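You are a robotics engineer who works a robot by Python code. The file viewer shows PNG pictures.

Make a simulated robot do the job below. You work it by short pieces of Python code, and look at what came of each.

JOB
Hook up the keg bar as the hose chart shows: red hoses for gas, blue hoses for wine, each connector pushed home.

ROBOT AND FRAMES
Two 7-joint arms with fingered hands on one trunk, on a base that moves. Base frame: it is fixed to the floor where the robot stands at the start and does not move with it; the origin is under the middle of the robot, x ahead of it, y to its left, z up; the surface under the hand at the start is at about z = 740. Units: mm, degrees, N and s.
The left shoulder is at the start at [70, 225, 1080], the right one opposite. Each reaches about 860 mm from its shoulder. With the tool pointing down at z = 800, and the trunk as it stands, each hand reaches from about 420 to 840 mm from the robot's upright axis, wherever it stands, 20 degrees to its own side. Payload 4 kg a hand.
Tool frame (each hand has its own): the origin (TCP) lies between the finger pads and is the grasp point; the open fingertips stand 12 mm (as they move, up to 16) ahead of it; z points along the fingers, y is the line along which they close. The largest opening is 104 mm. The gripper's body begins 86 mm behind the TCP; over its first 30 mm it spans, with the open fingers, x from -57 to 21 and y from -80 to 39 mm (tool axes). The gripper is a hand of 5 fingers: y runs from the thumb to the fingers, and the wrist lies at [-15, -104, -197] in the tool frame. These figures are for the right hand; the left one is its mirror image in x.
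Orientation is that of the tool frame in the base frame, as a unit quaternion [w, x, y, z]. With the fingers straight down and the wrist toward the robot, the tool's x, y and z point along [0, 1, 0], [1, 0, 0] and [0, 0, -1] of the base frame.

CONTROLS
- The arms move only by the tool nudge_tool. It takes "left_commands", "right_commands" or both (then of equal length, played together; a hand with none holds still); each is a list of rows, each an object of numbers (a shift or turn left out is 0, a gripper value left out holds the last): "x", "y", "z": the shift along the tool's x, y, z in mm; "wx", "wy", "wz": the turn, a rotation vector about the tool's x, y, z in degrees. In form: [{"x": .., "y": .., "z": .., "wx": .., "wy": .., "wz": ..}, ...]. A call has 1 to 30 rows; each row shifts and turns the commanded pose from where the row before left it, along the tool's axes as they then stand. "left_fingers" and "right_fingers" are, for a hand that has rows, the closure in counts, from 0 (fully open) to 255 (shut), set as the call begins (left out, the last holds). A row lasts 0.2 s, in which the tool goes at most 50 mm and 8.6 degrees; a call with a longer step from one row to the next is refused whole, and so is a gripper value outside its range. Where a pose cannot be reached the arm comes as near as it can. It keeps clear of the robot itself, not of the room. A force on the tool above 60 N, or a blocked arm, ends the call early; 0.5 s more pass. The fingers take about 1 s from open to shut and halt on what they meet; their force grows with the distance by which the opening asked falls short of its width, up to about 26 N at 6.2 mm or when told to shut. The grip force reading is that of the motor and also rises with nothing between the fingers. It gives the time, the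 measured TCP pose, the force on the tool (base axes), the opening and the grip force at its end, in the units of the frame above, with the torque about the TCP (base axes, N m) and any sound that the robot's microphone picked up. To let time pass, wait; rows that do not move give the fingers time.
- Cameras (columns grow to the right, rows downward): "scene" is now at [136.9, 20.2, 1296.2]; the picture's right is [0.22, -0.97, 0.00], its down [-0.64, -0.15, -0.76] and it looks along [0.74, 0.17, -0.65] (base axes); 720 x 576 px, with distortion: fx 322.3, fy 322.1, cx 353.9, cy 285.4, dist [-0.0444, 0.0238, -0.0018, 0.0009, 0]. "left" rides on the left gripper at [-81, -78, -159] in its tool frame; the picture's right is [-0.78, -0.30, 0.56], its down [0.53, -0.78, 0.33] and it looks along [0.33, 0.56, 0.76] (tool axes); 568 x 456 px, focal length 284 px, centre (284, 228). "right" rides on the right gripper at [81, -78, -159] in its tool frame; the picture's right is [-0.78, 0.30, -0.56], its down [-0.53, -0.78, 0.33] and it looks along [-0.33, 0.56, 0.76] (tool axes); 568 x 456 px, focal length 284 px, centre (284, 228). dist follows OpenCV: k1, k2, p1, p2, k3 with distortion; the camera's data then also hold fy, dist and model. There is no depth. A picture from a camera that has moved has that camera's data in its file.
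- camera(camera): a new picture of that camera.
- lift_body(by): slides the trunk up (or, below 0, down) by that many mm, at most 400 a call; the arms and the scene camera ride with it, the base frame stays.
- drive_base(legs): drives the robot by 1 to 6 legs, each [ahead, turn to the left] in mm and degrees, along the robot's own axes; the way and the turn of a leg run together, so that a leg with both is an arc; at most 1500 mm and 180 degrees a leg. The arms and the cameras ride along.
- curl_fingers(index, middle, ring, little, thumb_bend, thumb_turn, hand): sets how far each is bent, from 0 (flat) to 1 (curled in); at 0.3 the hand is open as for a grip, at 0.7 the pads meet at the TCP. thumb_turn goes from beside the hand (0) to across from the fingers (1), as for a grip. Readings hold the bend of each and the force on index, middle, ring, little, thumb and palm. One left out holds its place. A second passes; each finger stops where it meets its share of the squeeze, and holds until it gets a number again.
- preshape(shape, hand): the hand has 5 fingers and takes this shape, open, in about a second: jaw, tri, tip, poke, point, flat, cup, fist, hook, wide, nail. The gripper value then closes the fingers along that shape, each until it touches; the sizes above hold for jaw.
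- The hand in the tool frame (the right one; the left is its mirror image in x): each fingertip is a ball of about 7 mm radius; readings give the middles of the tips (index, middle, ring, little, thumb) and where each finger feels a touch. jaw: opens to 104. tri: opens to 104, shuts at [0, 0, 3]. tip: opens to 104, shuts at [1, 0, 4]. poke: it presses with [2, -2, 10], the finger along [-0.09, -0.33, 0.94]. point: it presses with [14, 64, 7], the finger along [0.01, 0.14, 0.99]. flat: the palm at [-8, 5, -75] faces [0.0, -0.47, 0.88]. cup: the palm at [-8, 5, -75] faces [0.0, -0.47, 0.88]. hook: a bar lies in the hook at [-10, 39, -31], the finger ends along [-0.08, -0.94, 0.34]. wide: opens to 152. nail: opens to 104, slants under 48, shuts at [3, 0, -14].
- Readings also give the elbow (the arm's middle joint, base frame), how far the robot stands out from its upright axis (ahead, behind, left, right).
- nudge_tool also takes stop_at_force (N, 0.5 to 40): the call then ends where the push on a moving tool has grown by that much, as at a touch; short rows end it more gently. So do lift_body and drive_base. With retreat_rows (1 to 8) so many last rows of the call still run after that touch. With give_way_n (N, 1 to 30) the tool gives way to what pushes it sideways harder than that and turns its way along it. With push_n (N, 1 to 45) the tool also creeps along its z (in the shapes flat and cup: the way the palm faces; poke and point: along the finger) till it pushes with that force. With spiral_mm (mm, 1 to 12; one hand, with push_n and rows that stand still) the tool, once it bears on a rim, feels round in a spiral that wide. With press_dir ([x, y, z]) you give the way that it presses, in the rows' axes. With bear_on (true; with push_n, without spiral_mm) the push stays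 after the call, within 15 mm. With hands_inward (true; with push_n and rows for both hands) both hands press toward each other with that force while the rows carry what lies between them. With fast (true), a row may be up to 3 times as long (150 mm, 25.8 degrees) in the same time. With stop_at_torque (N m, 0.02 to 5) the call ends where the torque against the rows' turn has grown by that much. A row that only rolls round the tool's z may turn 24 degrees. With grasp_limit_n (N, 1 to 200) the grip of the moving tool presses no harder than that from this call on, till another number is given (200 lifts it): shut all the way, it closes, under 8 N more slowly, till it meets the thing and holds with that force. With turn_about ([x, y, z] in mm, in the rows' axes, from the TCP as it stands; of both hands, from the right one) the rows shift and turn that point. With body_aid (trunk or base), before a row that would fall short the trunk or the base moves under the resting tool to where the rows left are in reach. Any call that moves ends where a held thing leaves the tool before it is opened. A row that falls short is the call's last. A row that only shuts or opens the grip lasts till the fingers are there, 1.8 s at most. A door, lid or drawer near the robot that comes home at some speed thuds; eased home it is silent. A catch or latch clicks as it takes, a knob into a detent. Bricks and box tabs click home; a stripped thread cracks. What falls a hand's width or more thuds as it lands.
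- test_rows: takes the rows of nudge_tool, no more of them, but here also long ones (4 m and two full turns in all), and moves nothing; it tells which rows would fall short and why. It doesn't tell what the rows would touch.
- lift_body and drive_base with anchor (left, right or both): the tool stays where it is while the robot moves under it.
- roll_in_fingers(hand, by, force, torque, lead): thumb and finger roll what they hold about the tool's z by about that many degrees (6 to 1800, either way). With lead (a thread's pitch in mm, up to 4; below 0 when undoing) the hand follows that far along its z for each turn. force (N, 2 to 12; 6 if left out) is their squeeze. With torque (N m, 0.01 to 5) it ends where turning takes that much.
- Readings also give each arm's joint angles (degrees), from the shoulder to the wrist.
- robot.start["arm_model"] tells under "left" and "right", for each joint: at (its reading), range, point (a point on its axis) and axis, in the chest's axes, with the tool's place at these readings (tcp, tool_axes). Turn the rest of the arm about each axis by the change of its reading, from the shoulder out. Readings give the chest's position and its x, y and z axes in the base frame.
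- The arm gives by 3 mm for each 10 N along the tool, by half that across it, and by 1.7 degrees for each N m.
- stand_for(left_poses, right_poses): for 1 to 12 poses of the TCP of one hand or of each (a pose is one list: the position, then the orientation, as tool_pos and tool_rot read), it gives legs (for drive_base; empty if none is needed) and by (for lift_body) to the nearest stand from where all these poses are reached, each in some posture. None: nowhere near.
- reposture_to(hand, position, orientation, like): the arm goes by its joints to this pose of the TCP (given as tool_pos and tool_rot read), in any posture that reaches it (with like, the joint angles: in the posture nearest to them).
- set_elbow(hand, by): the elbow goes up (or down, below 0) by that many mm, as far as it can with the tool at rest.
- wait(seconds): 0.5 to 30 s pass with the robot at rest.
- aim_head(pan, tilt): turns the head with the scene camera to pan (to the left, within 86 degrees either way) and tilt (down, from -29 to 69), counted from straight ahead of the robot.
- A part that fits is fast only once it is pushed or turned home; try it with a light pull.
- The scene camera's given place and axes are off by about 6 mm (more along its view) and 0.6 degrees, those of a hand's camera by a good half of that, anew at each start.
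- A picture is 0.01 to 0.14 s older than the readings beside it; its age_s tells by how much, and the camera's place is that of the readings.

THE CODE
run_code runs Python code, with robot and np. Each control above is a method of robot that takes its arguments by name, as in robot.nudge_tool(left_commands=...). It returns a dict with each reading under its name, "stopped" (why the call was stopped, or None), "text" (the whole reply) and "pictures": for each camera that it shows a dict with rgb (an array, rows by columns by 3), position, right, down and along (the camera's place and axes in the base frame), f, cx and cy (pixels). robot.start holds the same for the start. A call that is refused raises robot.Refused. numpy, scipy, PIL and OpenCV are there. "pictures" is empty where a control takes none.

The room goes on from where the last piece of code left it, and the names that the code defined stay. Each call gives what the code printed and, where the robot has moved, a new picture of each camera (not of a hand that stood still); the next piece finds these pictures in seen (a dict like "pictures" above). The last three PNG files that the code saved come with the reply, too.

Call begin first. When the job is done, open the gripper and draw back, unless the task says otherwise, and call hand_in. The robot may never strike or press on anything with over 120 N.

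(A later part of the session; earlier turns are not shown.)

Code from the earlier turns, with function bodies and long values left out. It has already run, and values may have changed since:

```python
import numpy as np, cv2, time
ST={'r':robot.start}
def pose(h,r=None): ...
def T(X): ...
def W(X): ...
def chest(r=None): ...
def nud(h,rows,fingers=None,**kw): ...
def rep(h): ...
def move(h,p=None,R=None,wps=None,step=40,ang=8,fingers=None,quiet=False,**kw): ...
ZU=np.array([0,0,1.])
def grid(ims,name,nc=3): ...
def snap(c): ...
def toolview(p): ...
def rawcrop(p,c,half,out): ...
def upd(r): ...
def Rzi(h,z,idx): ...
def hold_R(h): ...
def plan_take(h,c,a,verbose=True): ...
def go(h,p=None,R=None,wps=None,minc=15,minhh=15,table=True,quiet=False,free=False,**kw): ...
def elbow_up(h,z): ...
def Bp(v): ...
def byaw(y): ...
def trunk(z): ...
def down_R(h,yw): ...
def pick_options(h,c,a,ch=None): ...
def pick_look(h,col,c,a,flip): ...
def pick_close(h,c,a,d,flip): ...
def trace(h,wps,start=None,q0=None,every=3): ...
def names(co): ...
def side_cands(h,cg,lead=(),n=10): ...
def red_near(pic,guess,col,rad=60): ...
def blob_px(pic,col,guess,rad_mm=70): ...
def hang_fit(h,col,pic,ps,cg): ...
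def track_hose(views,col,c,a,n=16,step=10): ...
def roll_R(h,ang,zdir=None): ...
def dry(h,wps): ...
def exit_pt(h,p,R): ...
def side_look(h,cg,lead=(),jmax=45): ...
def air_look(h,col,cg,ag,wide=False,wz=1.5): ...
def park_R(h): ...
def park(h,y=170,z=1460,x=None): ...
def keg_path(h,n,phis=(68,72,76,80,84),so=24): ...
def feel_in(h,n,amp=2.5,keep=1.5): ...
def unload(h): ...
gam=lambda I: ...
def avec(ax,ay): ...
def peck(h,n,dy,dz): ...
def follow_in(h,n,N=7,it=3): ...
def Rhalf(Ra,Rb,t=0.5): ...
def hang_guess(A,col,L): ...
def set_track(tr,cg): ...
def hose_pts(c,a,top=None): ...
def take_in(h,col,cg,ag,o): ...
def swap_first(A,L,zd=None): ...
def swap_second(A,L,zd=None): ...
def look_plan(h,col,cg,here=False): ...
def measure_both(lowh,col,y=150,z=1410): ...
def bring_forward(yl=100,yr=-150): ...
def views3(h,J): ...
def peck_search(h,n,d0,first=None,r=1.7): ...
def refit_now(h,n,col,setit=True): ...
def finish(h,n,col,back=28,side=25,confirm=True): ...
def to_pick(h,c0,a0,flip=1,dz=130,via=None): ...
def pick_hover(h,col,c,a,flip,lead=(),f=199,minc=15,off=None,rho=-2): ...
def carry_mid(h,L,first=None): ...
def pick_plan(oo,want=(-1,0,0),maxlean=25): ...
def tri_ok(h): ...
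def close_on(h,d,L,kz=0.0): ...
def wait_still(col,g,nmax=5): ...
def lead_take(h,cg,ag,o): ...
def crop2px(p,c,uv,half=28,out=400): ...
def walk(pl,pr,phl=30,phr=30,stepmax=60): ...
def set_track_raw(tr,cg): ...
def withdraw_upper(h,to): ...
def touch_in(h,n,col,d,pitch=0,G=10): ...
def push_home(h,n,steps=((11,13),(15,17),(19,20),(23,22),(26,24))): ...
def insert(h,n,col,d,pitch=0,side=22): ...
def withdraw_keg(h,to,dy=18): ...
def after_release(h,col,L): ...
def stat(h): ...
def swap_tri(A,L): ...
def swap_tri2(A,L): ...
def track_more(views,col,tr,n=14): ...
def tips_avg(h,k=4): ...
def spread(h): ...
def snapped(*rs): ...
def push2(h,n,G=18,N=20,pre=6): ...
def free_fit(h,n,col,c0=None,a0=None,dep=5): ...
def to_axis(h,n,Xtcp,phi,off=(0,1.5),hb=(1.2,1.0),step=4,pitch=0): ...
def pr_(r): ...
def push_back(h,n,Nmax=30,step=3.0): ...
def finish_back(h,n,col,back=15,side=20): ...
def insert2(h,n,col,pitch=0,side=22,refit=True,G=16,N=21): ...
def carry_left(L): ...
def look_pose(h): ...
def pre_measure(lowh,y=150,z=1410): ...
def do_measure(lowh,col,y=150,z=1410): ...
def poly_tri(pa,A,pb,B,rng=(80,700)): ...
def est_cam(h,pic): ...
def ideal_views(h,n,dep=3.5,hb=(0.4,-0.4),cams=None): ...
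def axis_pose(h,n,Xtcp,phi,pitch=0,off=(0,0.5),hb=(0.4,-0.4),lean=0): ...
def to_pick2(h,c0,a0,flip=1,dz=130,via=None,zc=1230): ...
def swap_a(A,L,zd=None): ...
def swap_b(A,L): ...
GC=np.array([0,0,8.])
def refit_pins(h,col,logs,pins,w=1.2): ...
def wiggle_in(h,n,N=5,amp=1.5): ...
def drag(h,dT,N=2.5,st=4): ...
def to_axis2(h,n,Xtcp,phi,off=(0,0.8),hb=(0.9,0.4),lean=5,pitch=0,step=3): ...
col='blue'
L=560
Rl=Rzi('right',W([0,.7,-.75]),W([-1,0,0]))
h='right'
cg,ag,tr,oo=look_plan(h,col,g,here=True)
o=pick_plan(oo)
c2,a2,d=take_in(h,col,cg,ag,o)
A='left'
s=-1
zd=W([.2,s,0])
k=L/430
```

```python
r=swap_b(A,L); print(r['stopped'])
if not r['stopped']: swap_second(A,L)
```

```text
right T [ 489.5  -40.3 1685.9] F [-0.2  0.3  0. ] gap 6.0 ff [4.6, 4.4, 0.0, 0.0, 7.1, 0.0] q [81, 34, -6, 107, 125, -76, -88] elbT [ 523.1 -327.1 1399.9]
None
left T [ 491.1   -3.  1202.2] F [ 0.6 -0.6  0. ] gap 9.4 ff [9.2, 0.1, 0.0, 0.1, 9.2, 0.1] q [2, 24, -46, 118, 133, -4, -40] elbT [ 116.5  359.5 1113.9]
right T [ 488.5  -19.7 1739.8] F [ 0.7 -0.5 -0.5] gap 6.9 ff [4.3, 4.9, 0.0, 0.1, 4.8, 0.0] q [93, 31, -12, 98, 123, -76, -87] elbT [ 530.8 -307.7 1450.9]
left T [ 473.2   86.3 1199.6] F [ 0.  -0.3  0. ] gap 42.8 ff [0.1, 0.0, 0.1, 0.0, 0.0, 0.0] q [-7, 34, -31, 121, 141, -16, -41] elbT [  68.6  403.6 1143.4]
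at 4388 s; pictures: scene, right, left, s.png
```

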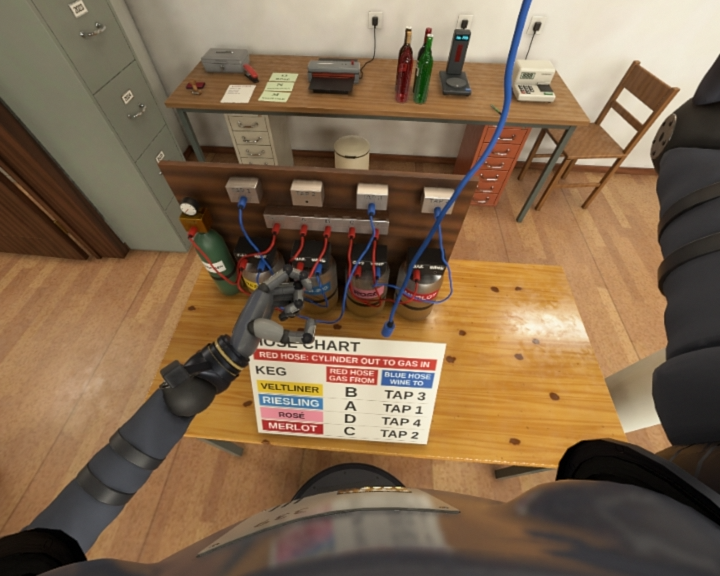

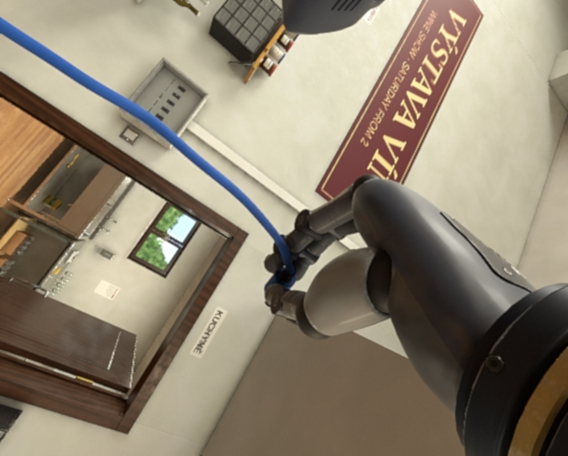

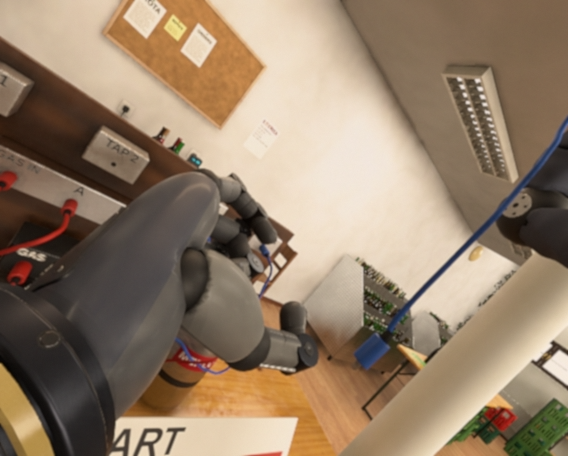

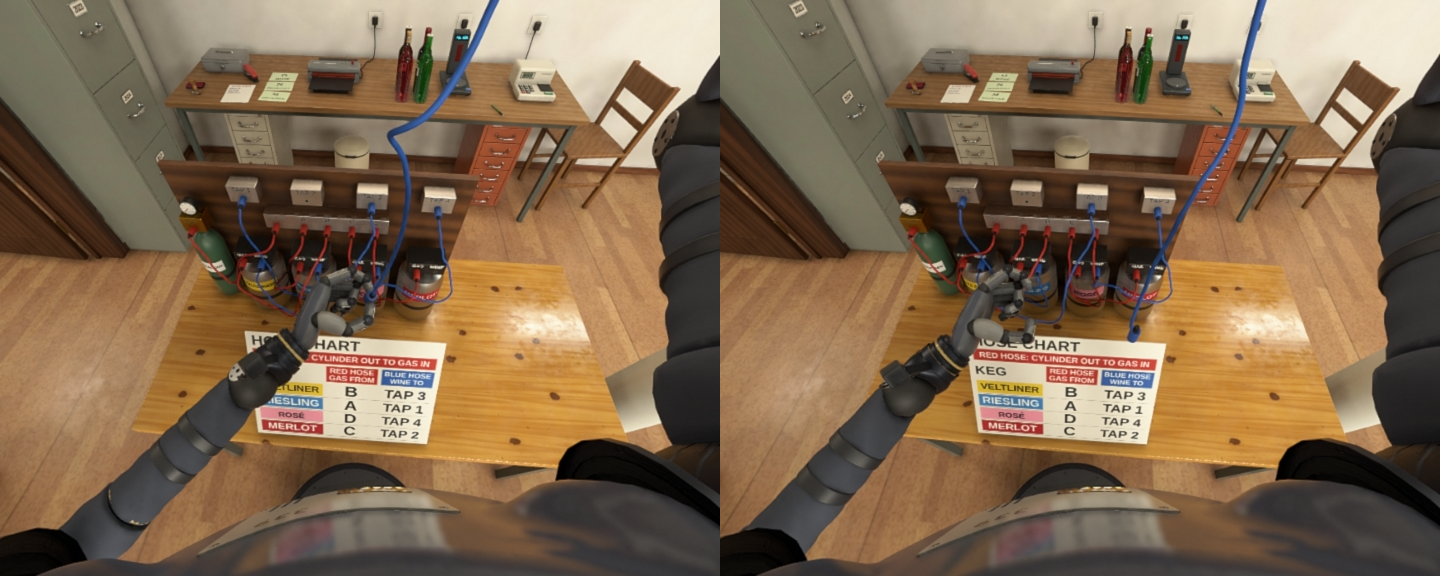

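```python
h='left'; p_,R_=look_pose(h)
wps=[(W([530,140,1250]),Rhalf(pose(h)[1],R_)),(p_,R_)]; dry(h,wps); go(h,wps=wps,free=True)
move('right',W([495,5,1740]),step=4)
GC[2]=8
cg,ag,tr,oo=after_release(h,col,L+35)
```

```text
left [530, 140, 1250] hand 153 chart#5 arm 165 self 122 hh 414 jump 5 m 24 fail None q [27, 40, -32, 104, 130, -51, -40]
left [541, 110, 1239] hand 221 chart#24 arm 232 self 140 hh 364 jump 3 m 36 fail None q [46, 30, -38, 99, 109, -75, -53]
left T [ 541.3  109.3 1240.1] F [1.4 0.3 0.7] gap 42.8 ff [0.0, 0.1, 0.0, 0.1, 0.0, 0.0] q [51, 34, -46, 99, 114, -69, -55] elbT [ 307.3  449.5 1252. ]
right T [ 495.5    5.8 1739.4] F [ 0.  -0.9 -0.8] gap 8.2 ff [4.7, 6.2, 0.0, 0.0, 6.7, 0.0] q [92, 28, -14, 98, 120, -74, -88] elbT [ 533.7 -291.2 1451.5]
swing px 0.2
left T [ 541.2  109.4 1240.2] F [-0.   0.3  0.2] gap 36.4 ff [0.0, 0.0, 0.1, 0.0, 0.0, 0.1] q [51, 34, -46, 99, 114, -69, -55] elbT [ 305.2  452.3 1251.6]
hand px [382.8 186.7] scene [([398.0, 325.0], 162)] guess px [396.7 322.1]
tri [ 457.5  -36.7 1183.5] [1.8 1.8]
[ 458.9  -37.4 1185.9] [ 0.   0.1 -1. ] {'n': [28, 34], 'rms': 0.13, 'sd': [0.1, 0.1, 0.2, 0.8, 0.7]}
[[-1, -2, 22], [1, 1, 41]]
take lean 25 idx [-1.0, 0.2, -0.0] hose clear 1 vis 26 [74, 4, -78, 85, 108, -83, -23]
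take lean 30 idx [-0.9, -0.3, -0.1] hose clear 7 vis 21 [92, 15, -101, 101, 116, -46, 1]
take lean 25 idx [-1.0, -0.1, -0.0] hose clear 1 vis 24 [80, 11, -86, 95, 108, -67, -10]
at 4410 s; pictures: scene, right, left, a.png
```

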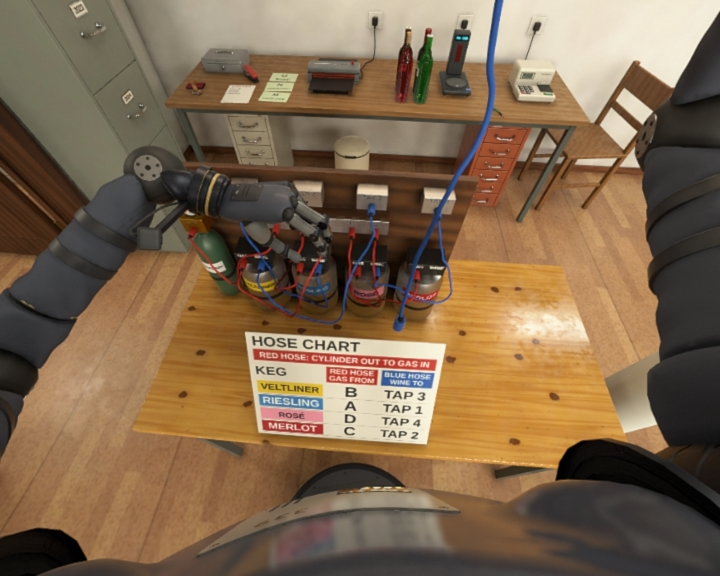

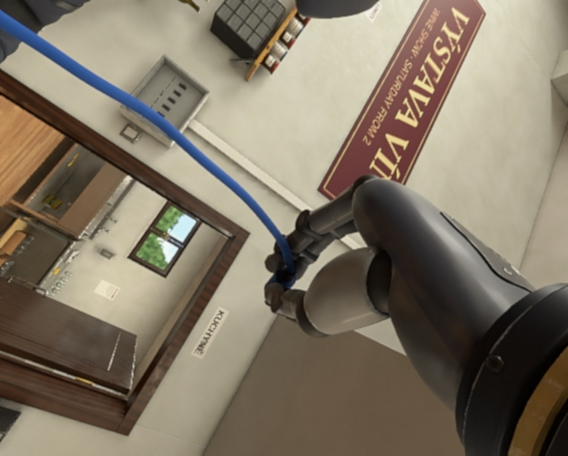

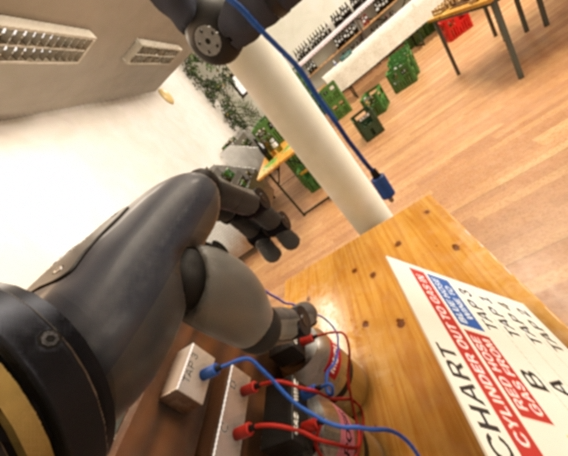

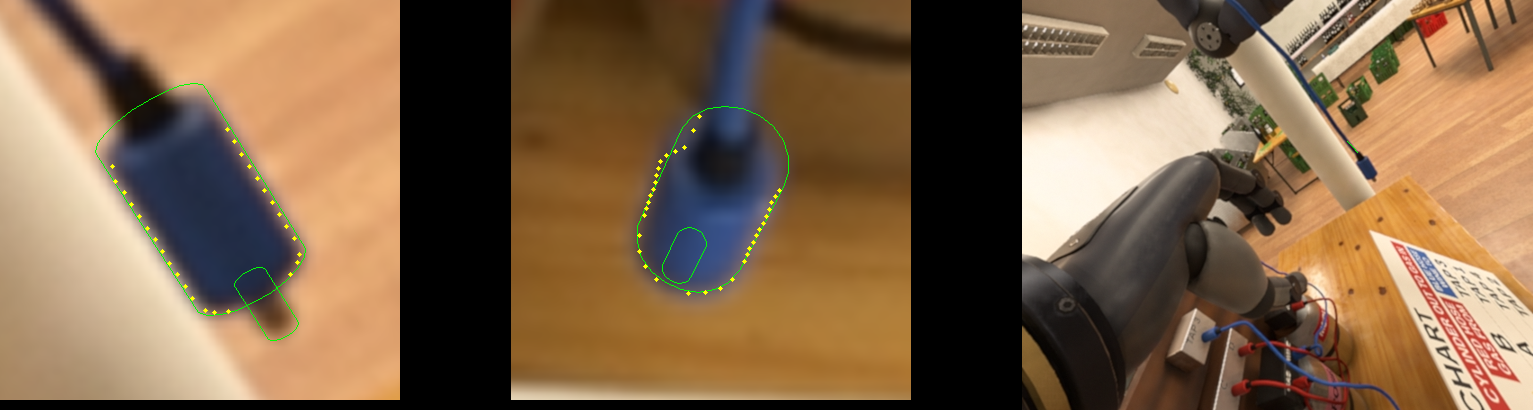

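```python
tips_avg('right')
pl=snap('left'); ps=snap('scene')
o_=poly_tri(pl,[(362,159),(350,143),(330,115),(305,80),(285,55),(260,29)],ps,[(401,316),(406,292),(412,268),(420,248),(440,214),(460,172),(480,138),(490,100),(492,50),(497,0)],rng=(150,500))
```

```text
tips avg [[9.1, 8.3, 4.3], [-9.0, 12.2, 4.2], [0.5, -12.6, 2.7]]
(362, 159) [[461, -37, 1225]]
(350, 143) [[462, -37, 1246]]
(330, 115) [[462, -37, 1281]]
(305, 80) [[463, -38, 1320]]
(285, 55) [[465, -41, 1347]]
(260, 29) [[470, -51, 1377]]
at 4411 s; pictures: scene
```

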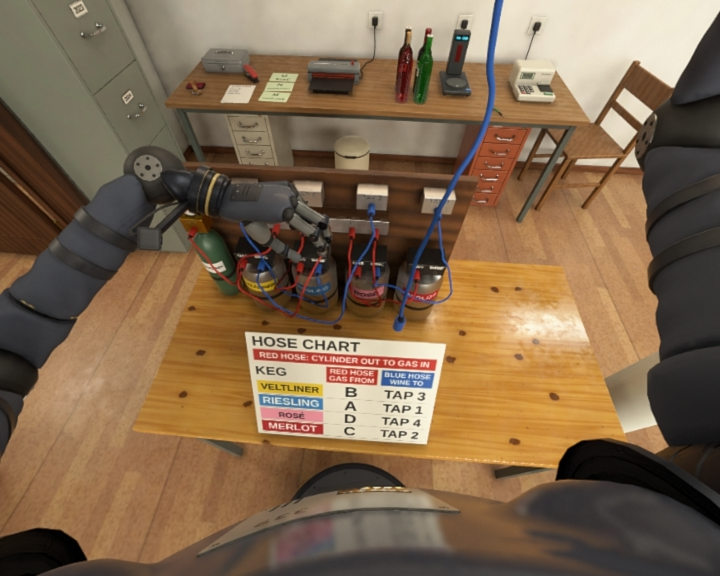

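```python
P_=np.array([tr[0]]+[x[0] for x in o_]); ss=np.r_[0,np.cumsum(np.linalg.norm(np.diff(P_,axis=0),axis=1))]
tr2=np.stack([np.interp(np.arange(0,ss[-1],10),ss,P_[:,i]) for i in range(3)],1)
set_track_raw(tr2,cg); oo=plan_take(h,cg,ag)
o=pick_plan(oo); lead_take(h,cg,ag,o); c2,a2,d=take_in(h,col,cg,ag,o)
```

```text
take lean 30 idx [-1.0, 0.2, -0.0] hose clear 6 vis 26 [73, 2, -78, 81, 111, -85, -24]
take lean 30 idx [-1.0, -0.1, -0.0] hose clear 4 vis 25 [79, 10, -86, 91, 113, -68, -12]
take lean 25 idx [-0.8, 0.6, 0.0] hose clear 4 vis 21 [80, -9, -86, 68, 119, -98, -52]
chosen lean 25 idx [-0.8  0.6  0. ] clear 4 [80, -9, -86, 68, 119, -98, -52]
lead clear 72
approach clear 20
conn [ 457.9  -36.7 1185.8] in tool [-16.2  -0.2  10.7] ax 26.0 ay 2.9 {'n': [14, 33], 'rms': 0.16, 'sd': [0.1, 0.1, 0.5, 0.6, 1.1]} gap 36.4
[-13.6  11.2   6.1]
conn [ 458.8  -36.8 1184.4] in tool [ 2.9 -0.3  8.8] ax 27.9 ay 1.9 {'n': [13, 34], 'rms': 0.09, 'sd': [0.2, 0.1, 0.6, 0.6, 1.0]} gap 36.4
[ 0.4  0.3 -0.9] z side view 1185.9
at 4419 s; pictures: scene, left, a.png
```

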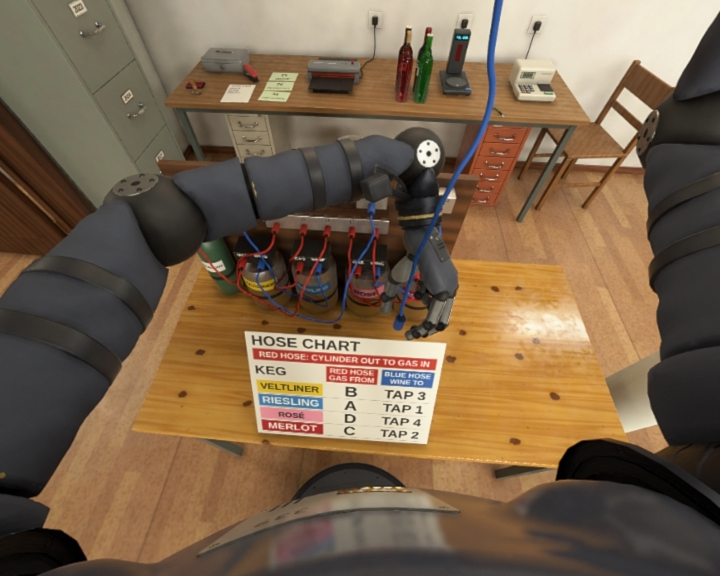

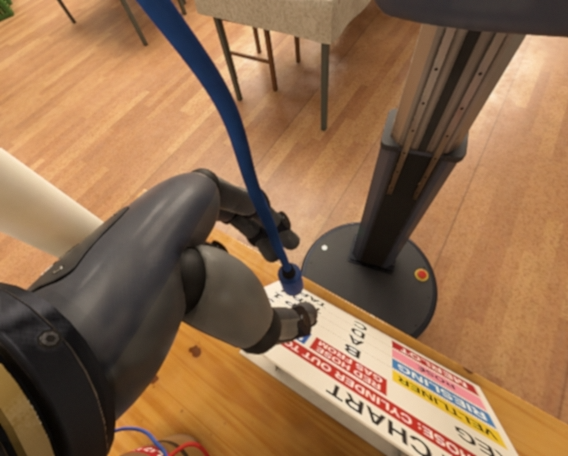

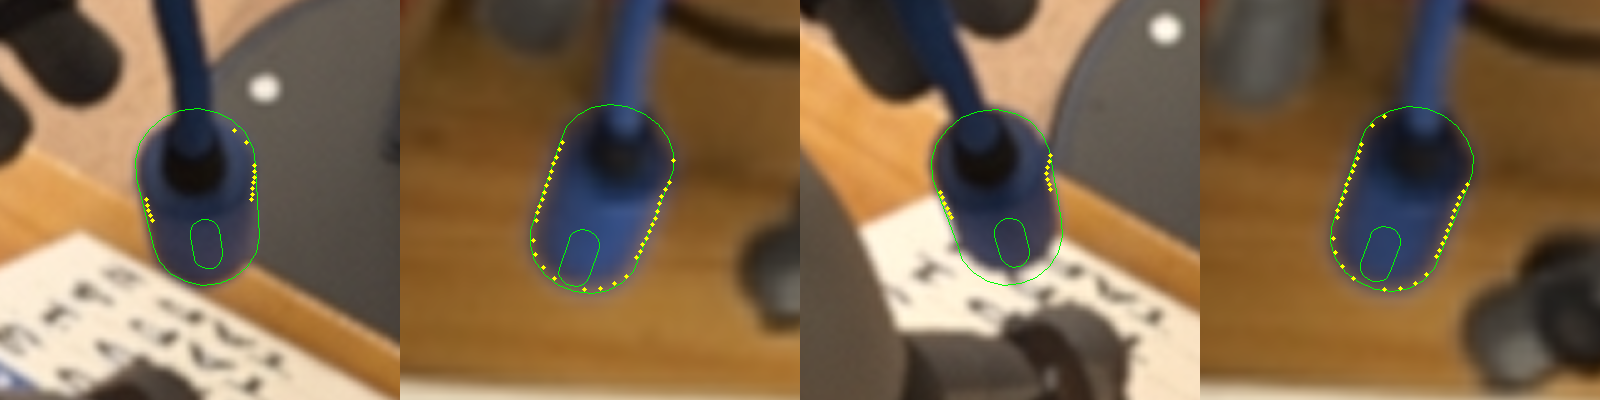

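```python
ok=close_on(h,d,L,0.0); tips_avg(h)
A='right'; s=-1
dry(A,[(W([490,30*s,pose(A)[0][2]-70]),pose(A)[1]),(W([590,-150,1430]),park_R(A))])
dry(h,[(W([480,-40*s,1330]),Rzi(h,W([-.3,s,-.7]),W([-1,0,0])))])
```

```text
closed gap 7.9 [4.8, 4.8, 0.1, 0.0, 7.0, 0.1] [[-9.4, 10.0, 3.7], [7.9, 9.9, 3.8], [-0.6, -13.1, 2.1]]
tri ok True
tips avg [[-9.4, 10.0, 3.7], [9.3, 9.3, 4.0], [-0.6, -13.1, 2.1]]
right [490, -30, 1669] hand 448 pillar#2 arm 333 self 168 hh 173 jump 4 m 34 fail None q [78, 34, -6, 110, 125, -74, -90]
right [590, -150, 1430] hand 331 plugs#28 arm 286 self 163 hh 55 jump 6 m 11 fail None q [18, 41, 29, 133, 101, -77, -114]
left [480, 40, 1330] hand 190 chart#22 arm 250 self 107 hh 191 jump 5 m 17 fail None q [57, 34, -58, 104, 147, -56, -64]
at 4430 s; pictures: scene, left, a.png
```

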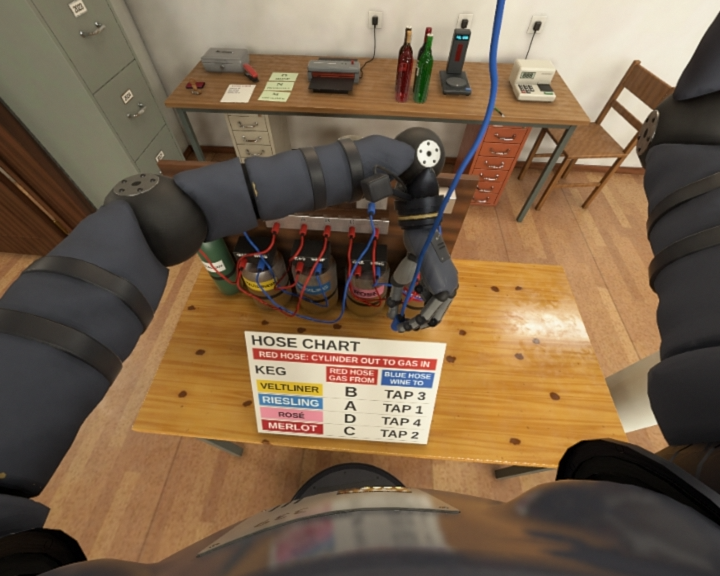

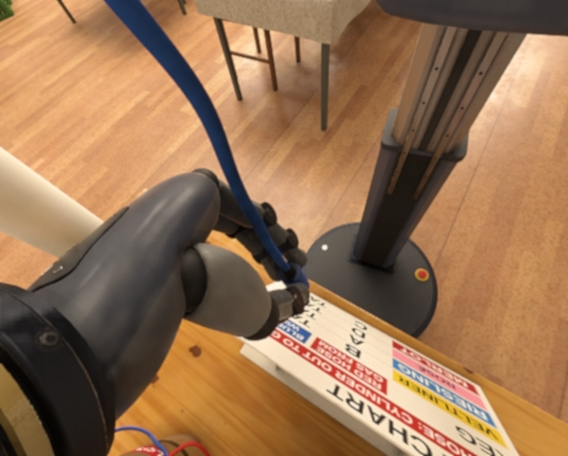

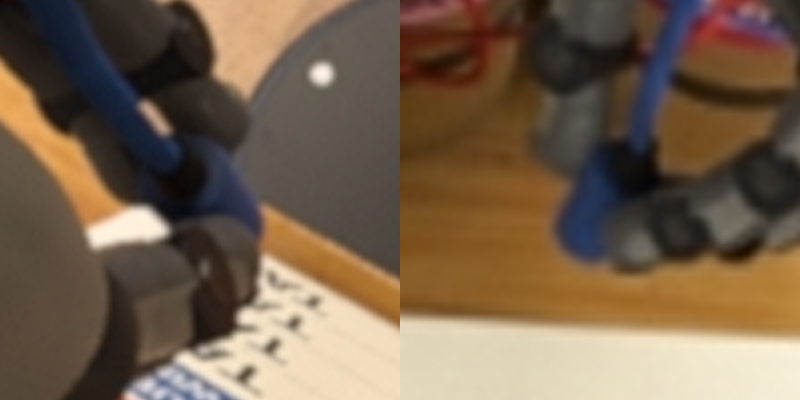

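```python
go(A,W([465,-20,1700]),step=20,quiet=True)
go(h,W([495,40,1250]),Rzi(h,W([-.3,s,-.9]),W([-1,0,0])),step=20,ang=6)
go(A,W([480,-110,1560]),step=20,quiet=True)
park(A,170,1440)
go(h,W([480,40,1330]),Rzi(h,W([-.3,s,-.7]),W([-1,0,0])),step=25,ang=7)
park(A,170,1410); rep(A); upd(robot.aim_head(pan=-8,tilt=45))
```

```text
left T [ 496.7   38.1 1249.1] F [-0.2 -0.4  0.3] gap 8.6 ff [4.1, 2.9, 0.0, 0.1, 6.1, 0.0] q [54, 33, -62, 98, 140, -59, -68] elbT [ 315.6  446.3 1257.2]
left T [ 479.4   40.5 1329. ] F [ 0.7  0.6 -0.1] gap 8.7 ff [4.2, 3.0, 0.0, 0.0, 6.2, 0.1] q [53, 33, -54, 104, 144, -58, -61] elbT [ 318.2  448.9 1254. ]
right T [ 588.9 -170.6 1408.8] F [ 0.1  0.6 -0.2] gap 7.3 ff [1.3, 4.5, 0.0, 0.0, 4.8, 0.0] q [17, 33, 35, 132, 100, -86, -118] elbT [ 350.2 -367.8 1165.2]
at 4443 s; pictures: scene, right, left
```

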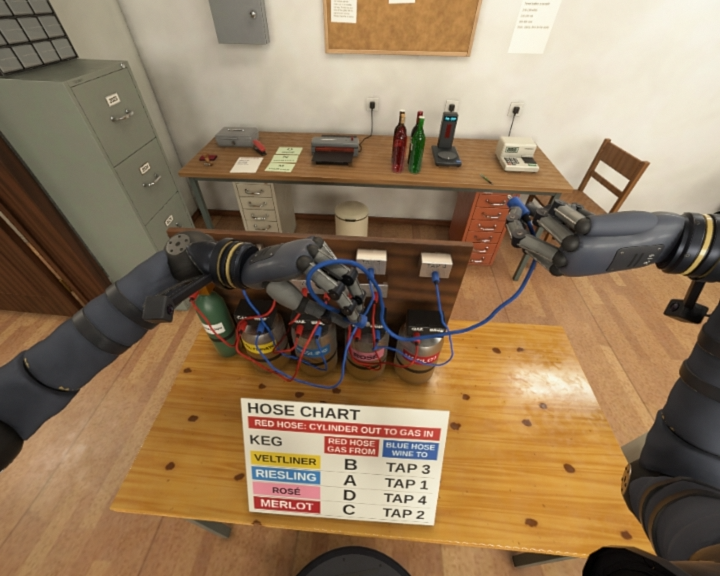

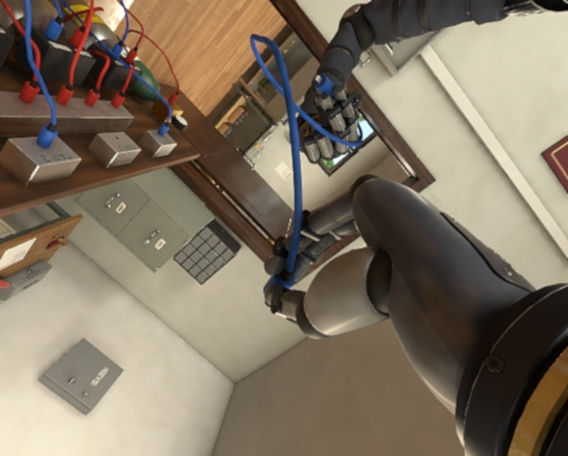

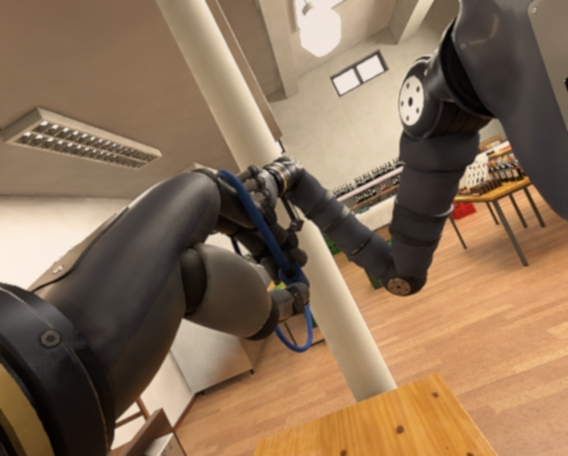

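```python
tips_avg('right'); tips_avg('left'); print(ST['r']['right_finger forces'])
ps=snap('scene'); pr=snap('right'); pl=snap('left')
grid([gam(rawcrop(toolview(pr),np.array([0,0,8.]),35,500)),gam(rawcrop(ps,pose('right')[0],45,500)),gam(rawcrop(ps,pose('left')[0]+ZU*30,90,500)),gam(rawcrop(pr,pose('left')[0]+ZU*10,100,500))],'a.png',2)
```

```text
tips avg [[8.5, 5.9, 2.7], [-8.0, 11.5, 3.9], [0.5, -12.6, 2.7]]
tips avg [[-9.4, 10.0, 3.7], [9.3, 9.3, 4.0], [-0.6, -13.1, 2.1]]
[1.2, 4.5, 0.0, 0.0, 4.8, 0.0]
at 4445 s; pictures: scene, a.png
```

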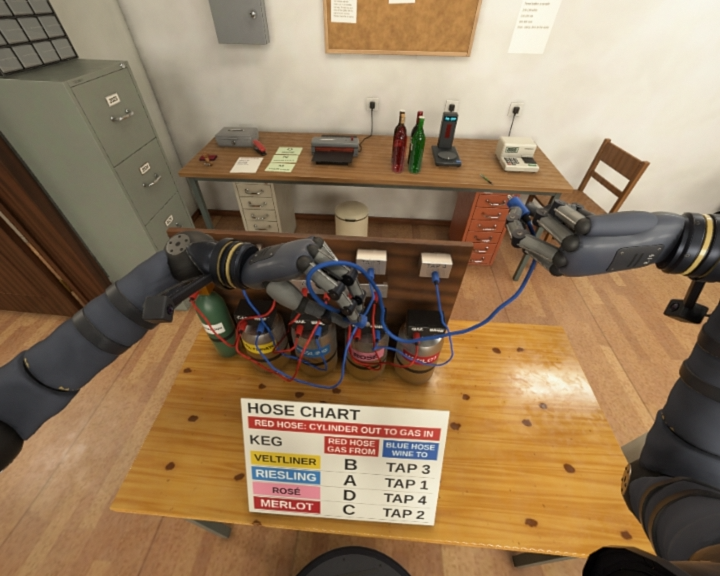

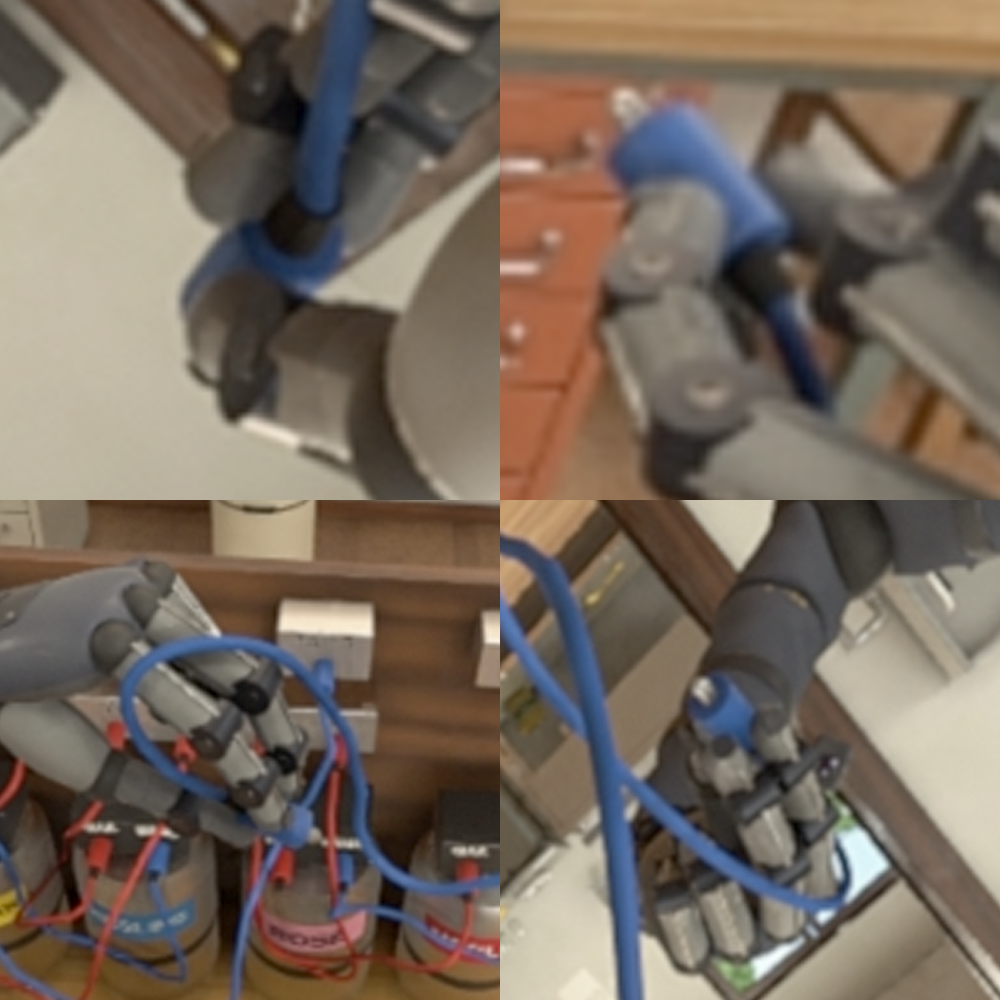

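```python
r=go(h,wps=[(W([520,130,1370]),Rzi(h,W([0,-1,-.5]),W([-1,0,-.3]))),(W([550,150,1420]),Rzi(h,W([.5,-1,-.15]),W([-.4,0,-1])))],step=12,ang=5,stop_at_force=2); print(r['stopped']); rep('right'); tips_avg('right')
```

```text
left T [ 549.1  149.8 1422.1] F [-0.4  0.1 -0.5] gap 8.7 ff [4.4, 3.0, 0.0, 0.1, 6.1, 0.1] q [48, 26, -19, 97, 134, -82, -118] elbT [ 319.9  423.8 1232.2]
None
right T [ 590.  -169.  1408.2] F [ 0.7 -0.1 -0.5] gap 4.6 ff [2.4, 4.5, 0.0, 0.1, 6.3, 0.0] q [17, 33, 35, 132, 100, -86, -118] elbT [ 346.5 -368.6 1166.8]
tips avg [[7.5, 5.7, 4.2], [-9.1, 11.9, 4.2], [1.2, -11.2, 3.1]]
at 4454 s; pictures: scene, left
```

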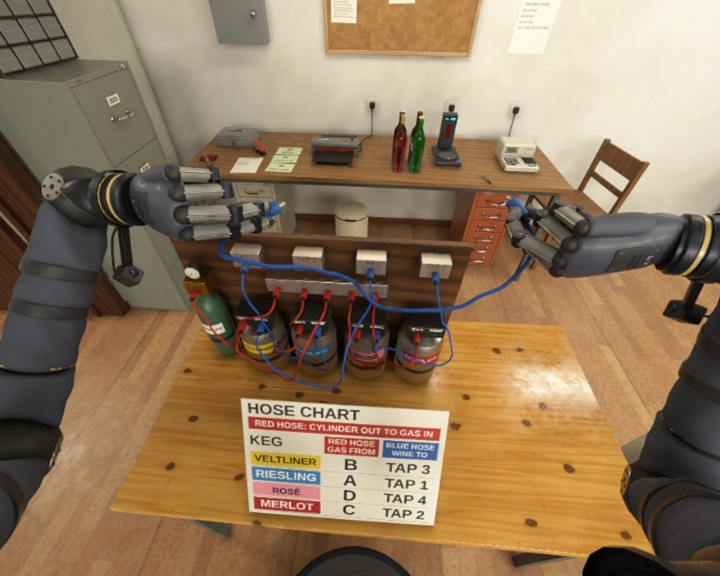

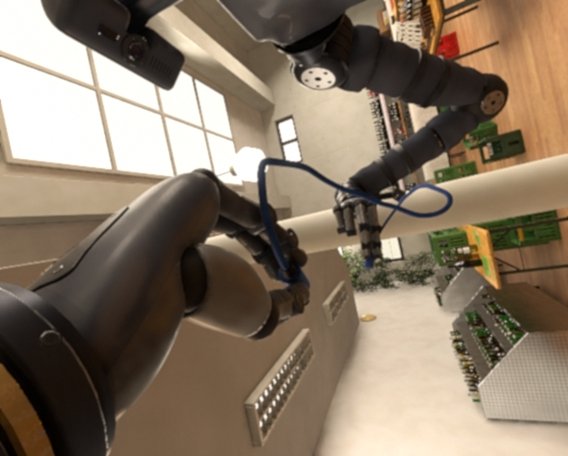

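```python
A='right'; B='left'; s=1
go(B,W([500,70,1500]),hold_R(B),step=20,ang=7)
wps=[(W([510,-140,1340]),Rzi(A,W([.1,s,-.5]),W([-1,0,-.3])))]; dry(A,wps)
go(A,wps=wps,step=20,ang=6); elbow_up(A,1260)
r=go(B,W([490,40,1570+(L-430)*0.9]),hold_R(B),step=15,ang=7,stop_at_force=2.5); print(r['stopped']); upd(robot.aim_head(pan=-8,tilt=50)); rep(A)
```

```text
left T [ 500.6   69.6 1501.3] F [-0.3 -0.1 -0.1] gap 8.7 ff [4.3, 3.1, 0.0, 0.0, 6.1, 0.0] q [57, 19, -22, 106, 129, -77, -122] elbT [ 368.2  393.2 1264. ]
right [510, -140, 1340] hand 302 plugs#17 arm 249 self 123 hh 209 jump 4 m 13 fail None q [6, 28, 28, 118, 130, -86, -62]
right T [ 509.5 -140.6 1340.7] F [0.1 0.2 0.2] gap 4.5 ff [2.7, 4.8, 0.0, 0.0, 6.3, 0.0] q [5, 30, 28, 118, 131, -84, -63] elbT [ 294.  -367.1 1143.5]
right T [ 509.9 -140.4 1340.8] F [ 0.3 -0.6 -0.5] gap 4.5 ff [2.6, 4.9, 0.0, 0.0, 6.2, 0.1] q [-13, 61, 19, 118, 158, -64, -92] elbT [ 264.1 -491.8 1264.8]
left T [ 490.9   40.2 1689.1] F [-0.7  0.   0. ] gap 8.7 ff [4.5, 3.3, 0.0, 0.0, 6.1, 0.1] q [87, 11, -22, 89, 130, -74, -108] elbT [ 426.8  356.8 1418.6]
None
right T [ 509.8 -140.4 1340.7] F [0.3 1.3 0. ] gap 4.5 ff [2.8, 4.9, 0.0, 0.1, 6.3, 0.0] q [-13, 61, 19, 119, 158, -64, -92] elbT [ 261.4 -490.5 1262.6]
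at 4470 s; pictures: scene, right, left
```

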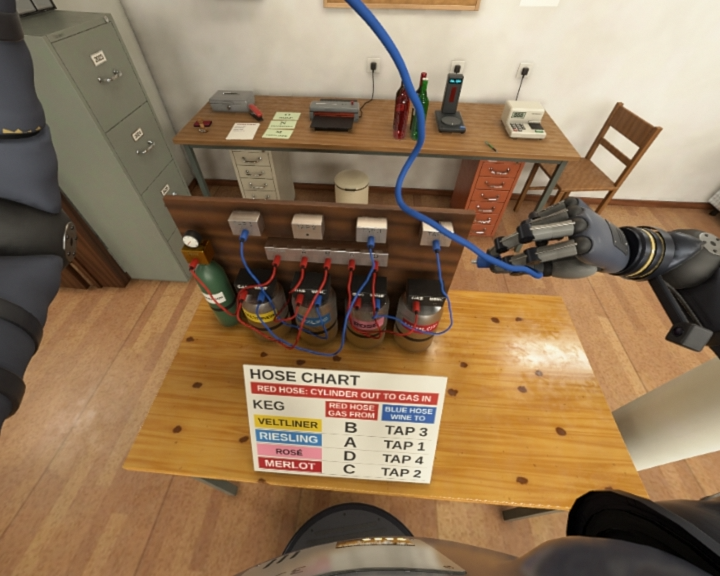

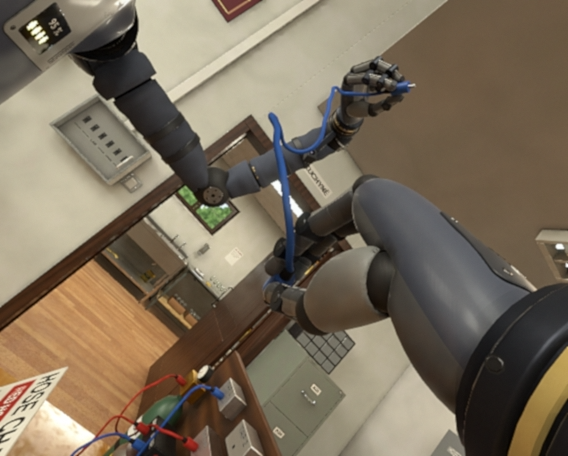

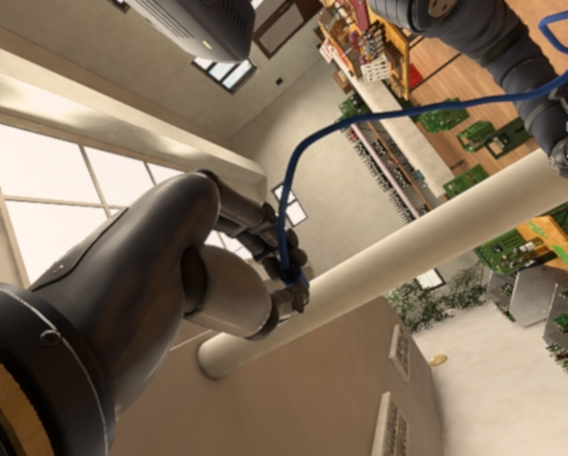

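```python
swap_tri2(A,L)
h='right'; go(h,W([525,-125,1215]),Rl,free=True); GC[2]=9
upd(robot.preshape(shape='tri',hand=h)); nud(h,[{}]*2,fingers=165); upd(robot.aim_head(pan=-8,tilt=55)); upd(robot.wait(seconds=10))
g,b,ps=hang_guess('left',col,L-10)
```

```text
right [500, -60, 1250] hand 223 chart#17 arm 273 self 200 hh 328 jump 8 m 14 fail None q [-5, 62, -3, 127, 134, -45, -72]
right [490, 0, 1200] hand 177 chart#17 arm 263 self 197 hh 313 jump 11 m 14 fail None q [22, 59, -33, 130, 100, -43, -39]
right T [ 489.4   -0.2 1201.4] F [-0.3 -0.  -0.3] gap 4.5 ff [2.9, 5.2, 0.0, 0.0, 6.4, 0.0] q [22, 59, -33, 130, 99, -43, -39] elbT [ 355.4 -457.6 1254.3]
left T [ 486.8   19.1 1740.5] F [ 0.7  0.1 -1. ] gap 8.6 ff [5.5, 3.4, 0.0, 0.1, 6.2, 0.0] q [95, 7, -23, 81, 130, -74, -107] elbT [ 430.8  335.2 1468. ]
right T [ 539.8  -99.6 1240.6] F [ 0.4 -0.7 -0.4] gap 38.7 ff [0.0, 0.0, 0.1, 0.1, 0.0, 0.0] q [13, 70, -14, 120, 127, -53, -60] elbT [ 327.1 -496.9 1313.9]
right T [ 527.2 -124.4 1214. ] F [-0.6  0.3 -0.2] gap 38.7 ff [0.0, 0.0, 0.0, 0.0, 0.1, 0.0] q [-10, 66, 1, 116, 141, -56, -80] elbT [ 277.2 -500.  1281.5]
guess px [363.4 301. ] [([335.0, 318.0], 152), ([330.0, 285.0], 151)]
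at 4505 s; pictures: scene, right, left, s.png
```

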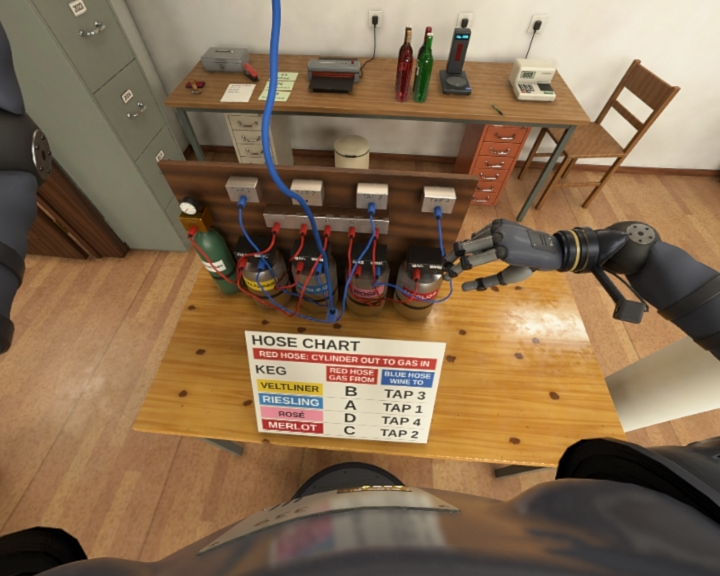

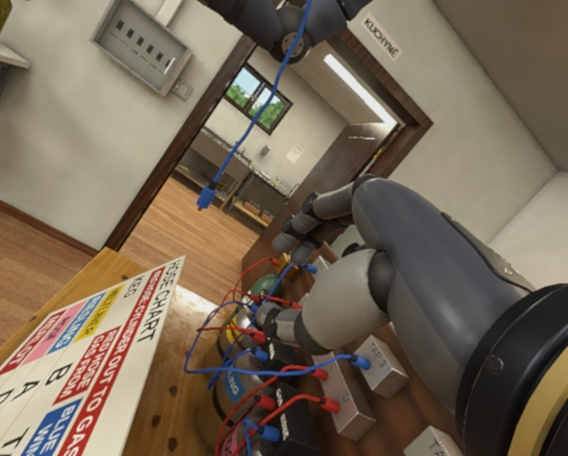

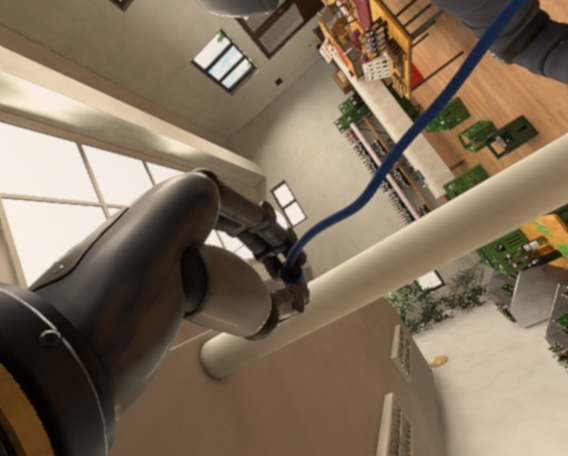

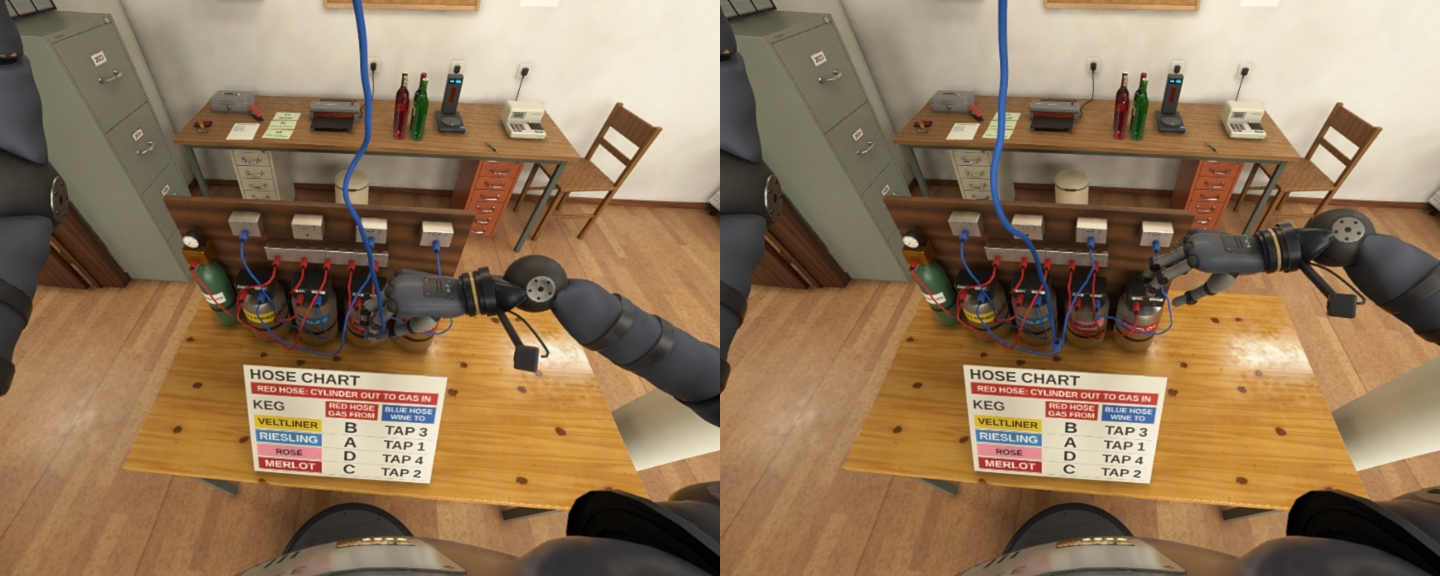

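```python
move('left',W([485,-28,1730]),step=3); upd(robot.wait(seconds=8))
g=W([455,10,1180]); wait_still(col,g); cg,ag,tr,oo=look_plan(h,col,g,here=True)
```

```text
left T [ 484.9  -27.3 1731.1] F [0.5 0.  0.5] gap 9.7 ff [4.2, 4.7, 0.0, 0.1, 6.5, 0.0] q [95, 3, -26, 82, 127, -70, -106] elbT [ 435.5  314.2 1469.6]
swing px 0.1
right T [ 524.5 -123.9 1214.5] F [0.8 0.8 0.5] gap 37.5 ff [0.0, 0.1, 0.0, 0.0, 0.1, 0.0] q [-10, 66, 1, 116, 141, -56, -80] elbT [ 276.9 -502.3 1281.2]
hand px [194.7 211. ] scene [([361.0, 323.0], 138)] guess px [368.2 321.1]
tri [ 459.8   20.3 1173.1] [1.3 1.3]
[ 461.    19.3 1175. ] [ 0.1  0.1 -1. ] {'n': [34, 37], 'rms': 0.2, 'sd': [0.1, 0.1, 0.2, 0.8, 0.5]}
[[-3, -3, 22], [-4, -1, 42], [-6, -1, 62], [-5, -1, 81], [-6, -1, 101], [-6, 0, 121], [-6, 0, 141], [-10, 1, 161], [-15, 3, 180]]
take lean 30 idx [-1.0, -0.1, -0.1] hose clear 5 vis 21 [51, 45, -56, 116, 103, -71, -17]
take lean 25 idx [0.9, -0.4, 0.1] hose clear 4 vis 4 [110, -3, -116, 113, 111, -95, -115]
take lean 30 idx [-0.9, -0.3, -0.2] hose clear 3 vis 20 [49, 35, -50, 110, 102, -88, -26]
at 4521 s; pictures: scene, left, a.png
```

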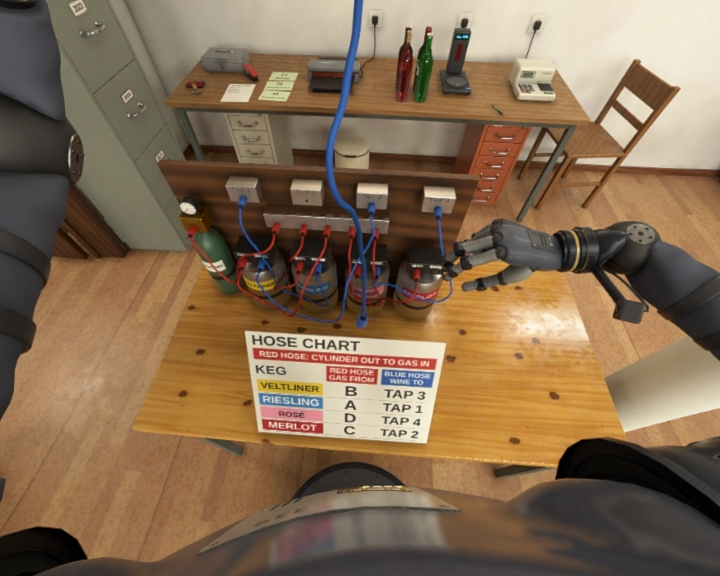

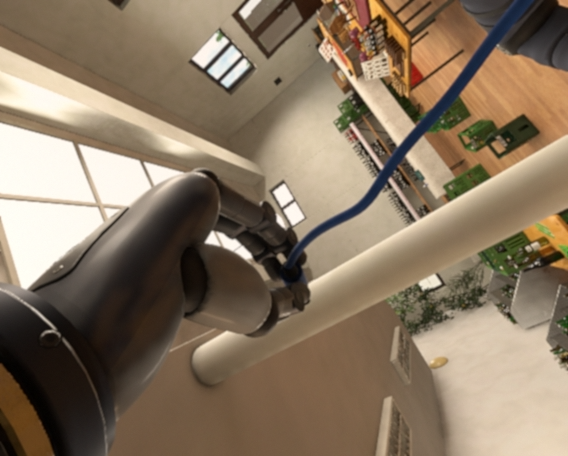

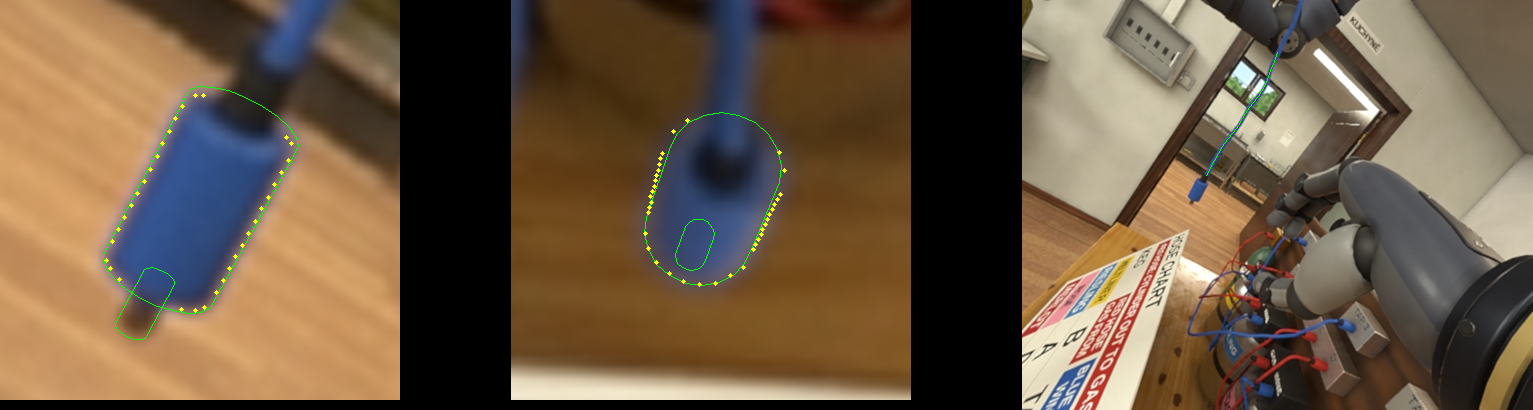

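```python
o=pick_plan(oo,maxlean=30); lead_take(h,cg,ag,o); c2,a2,d=take_in(h,col,cg,ag,o)
```

```text
chosen lean 30 idx [-1.  -0.1 -0.1] clear 5 [51, 45, -56, 116, 103, -71, -17]
lead clear 97
approach clear 43
conn [ 459.3   18.4 1168.1] in tool [13.6 -1.5 17. ] ax -29.9 ay -2.1 {'n': [36, 37], 'rms': 0.15, 'sd': [0.1, 0.1, 0.4, 0.6, 0.5]} gap 37.5
[-18.4  -2.8  -1.1]
conn [ 461.9   15.7 1178.6] in tool [-2.3 -2.3  1.2] ax -28.9 ay 6.6 {'n': [37, 37], 'rms': 0.21, 'sd': [0.1, 0.2, 0.4, 0.6, 0.4]} gap 37.5
[ 2.6 -3.5  7.2] z side view 1175.0
at 4534 s; pictures: scene, right, a.png
```

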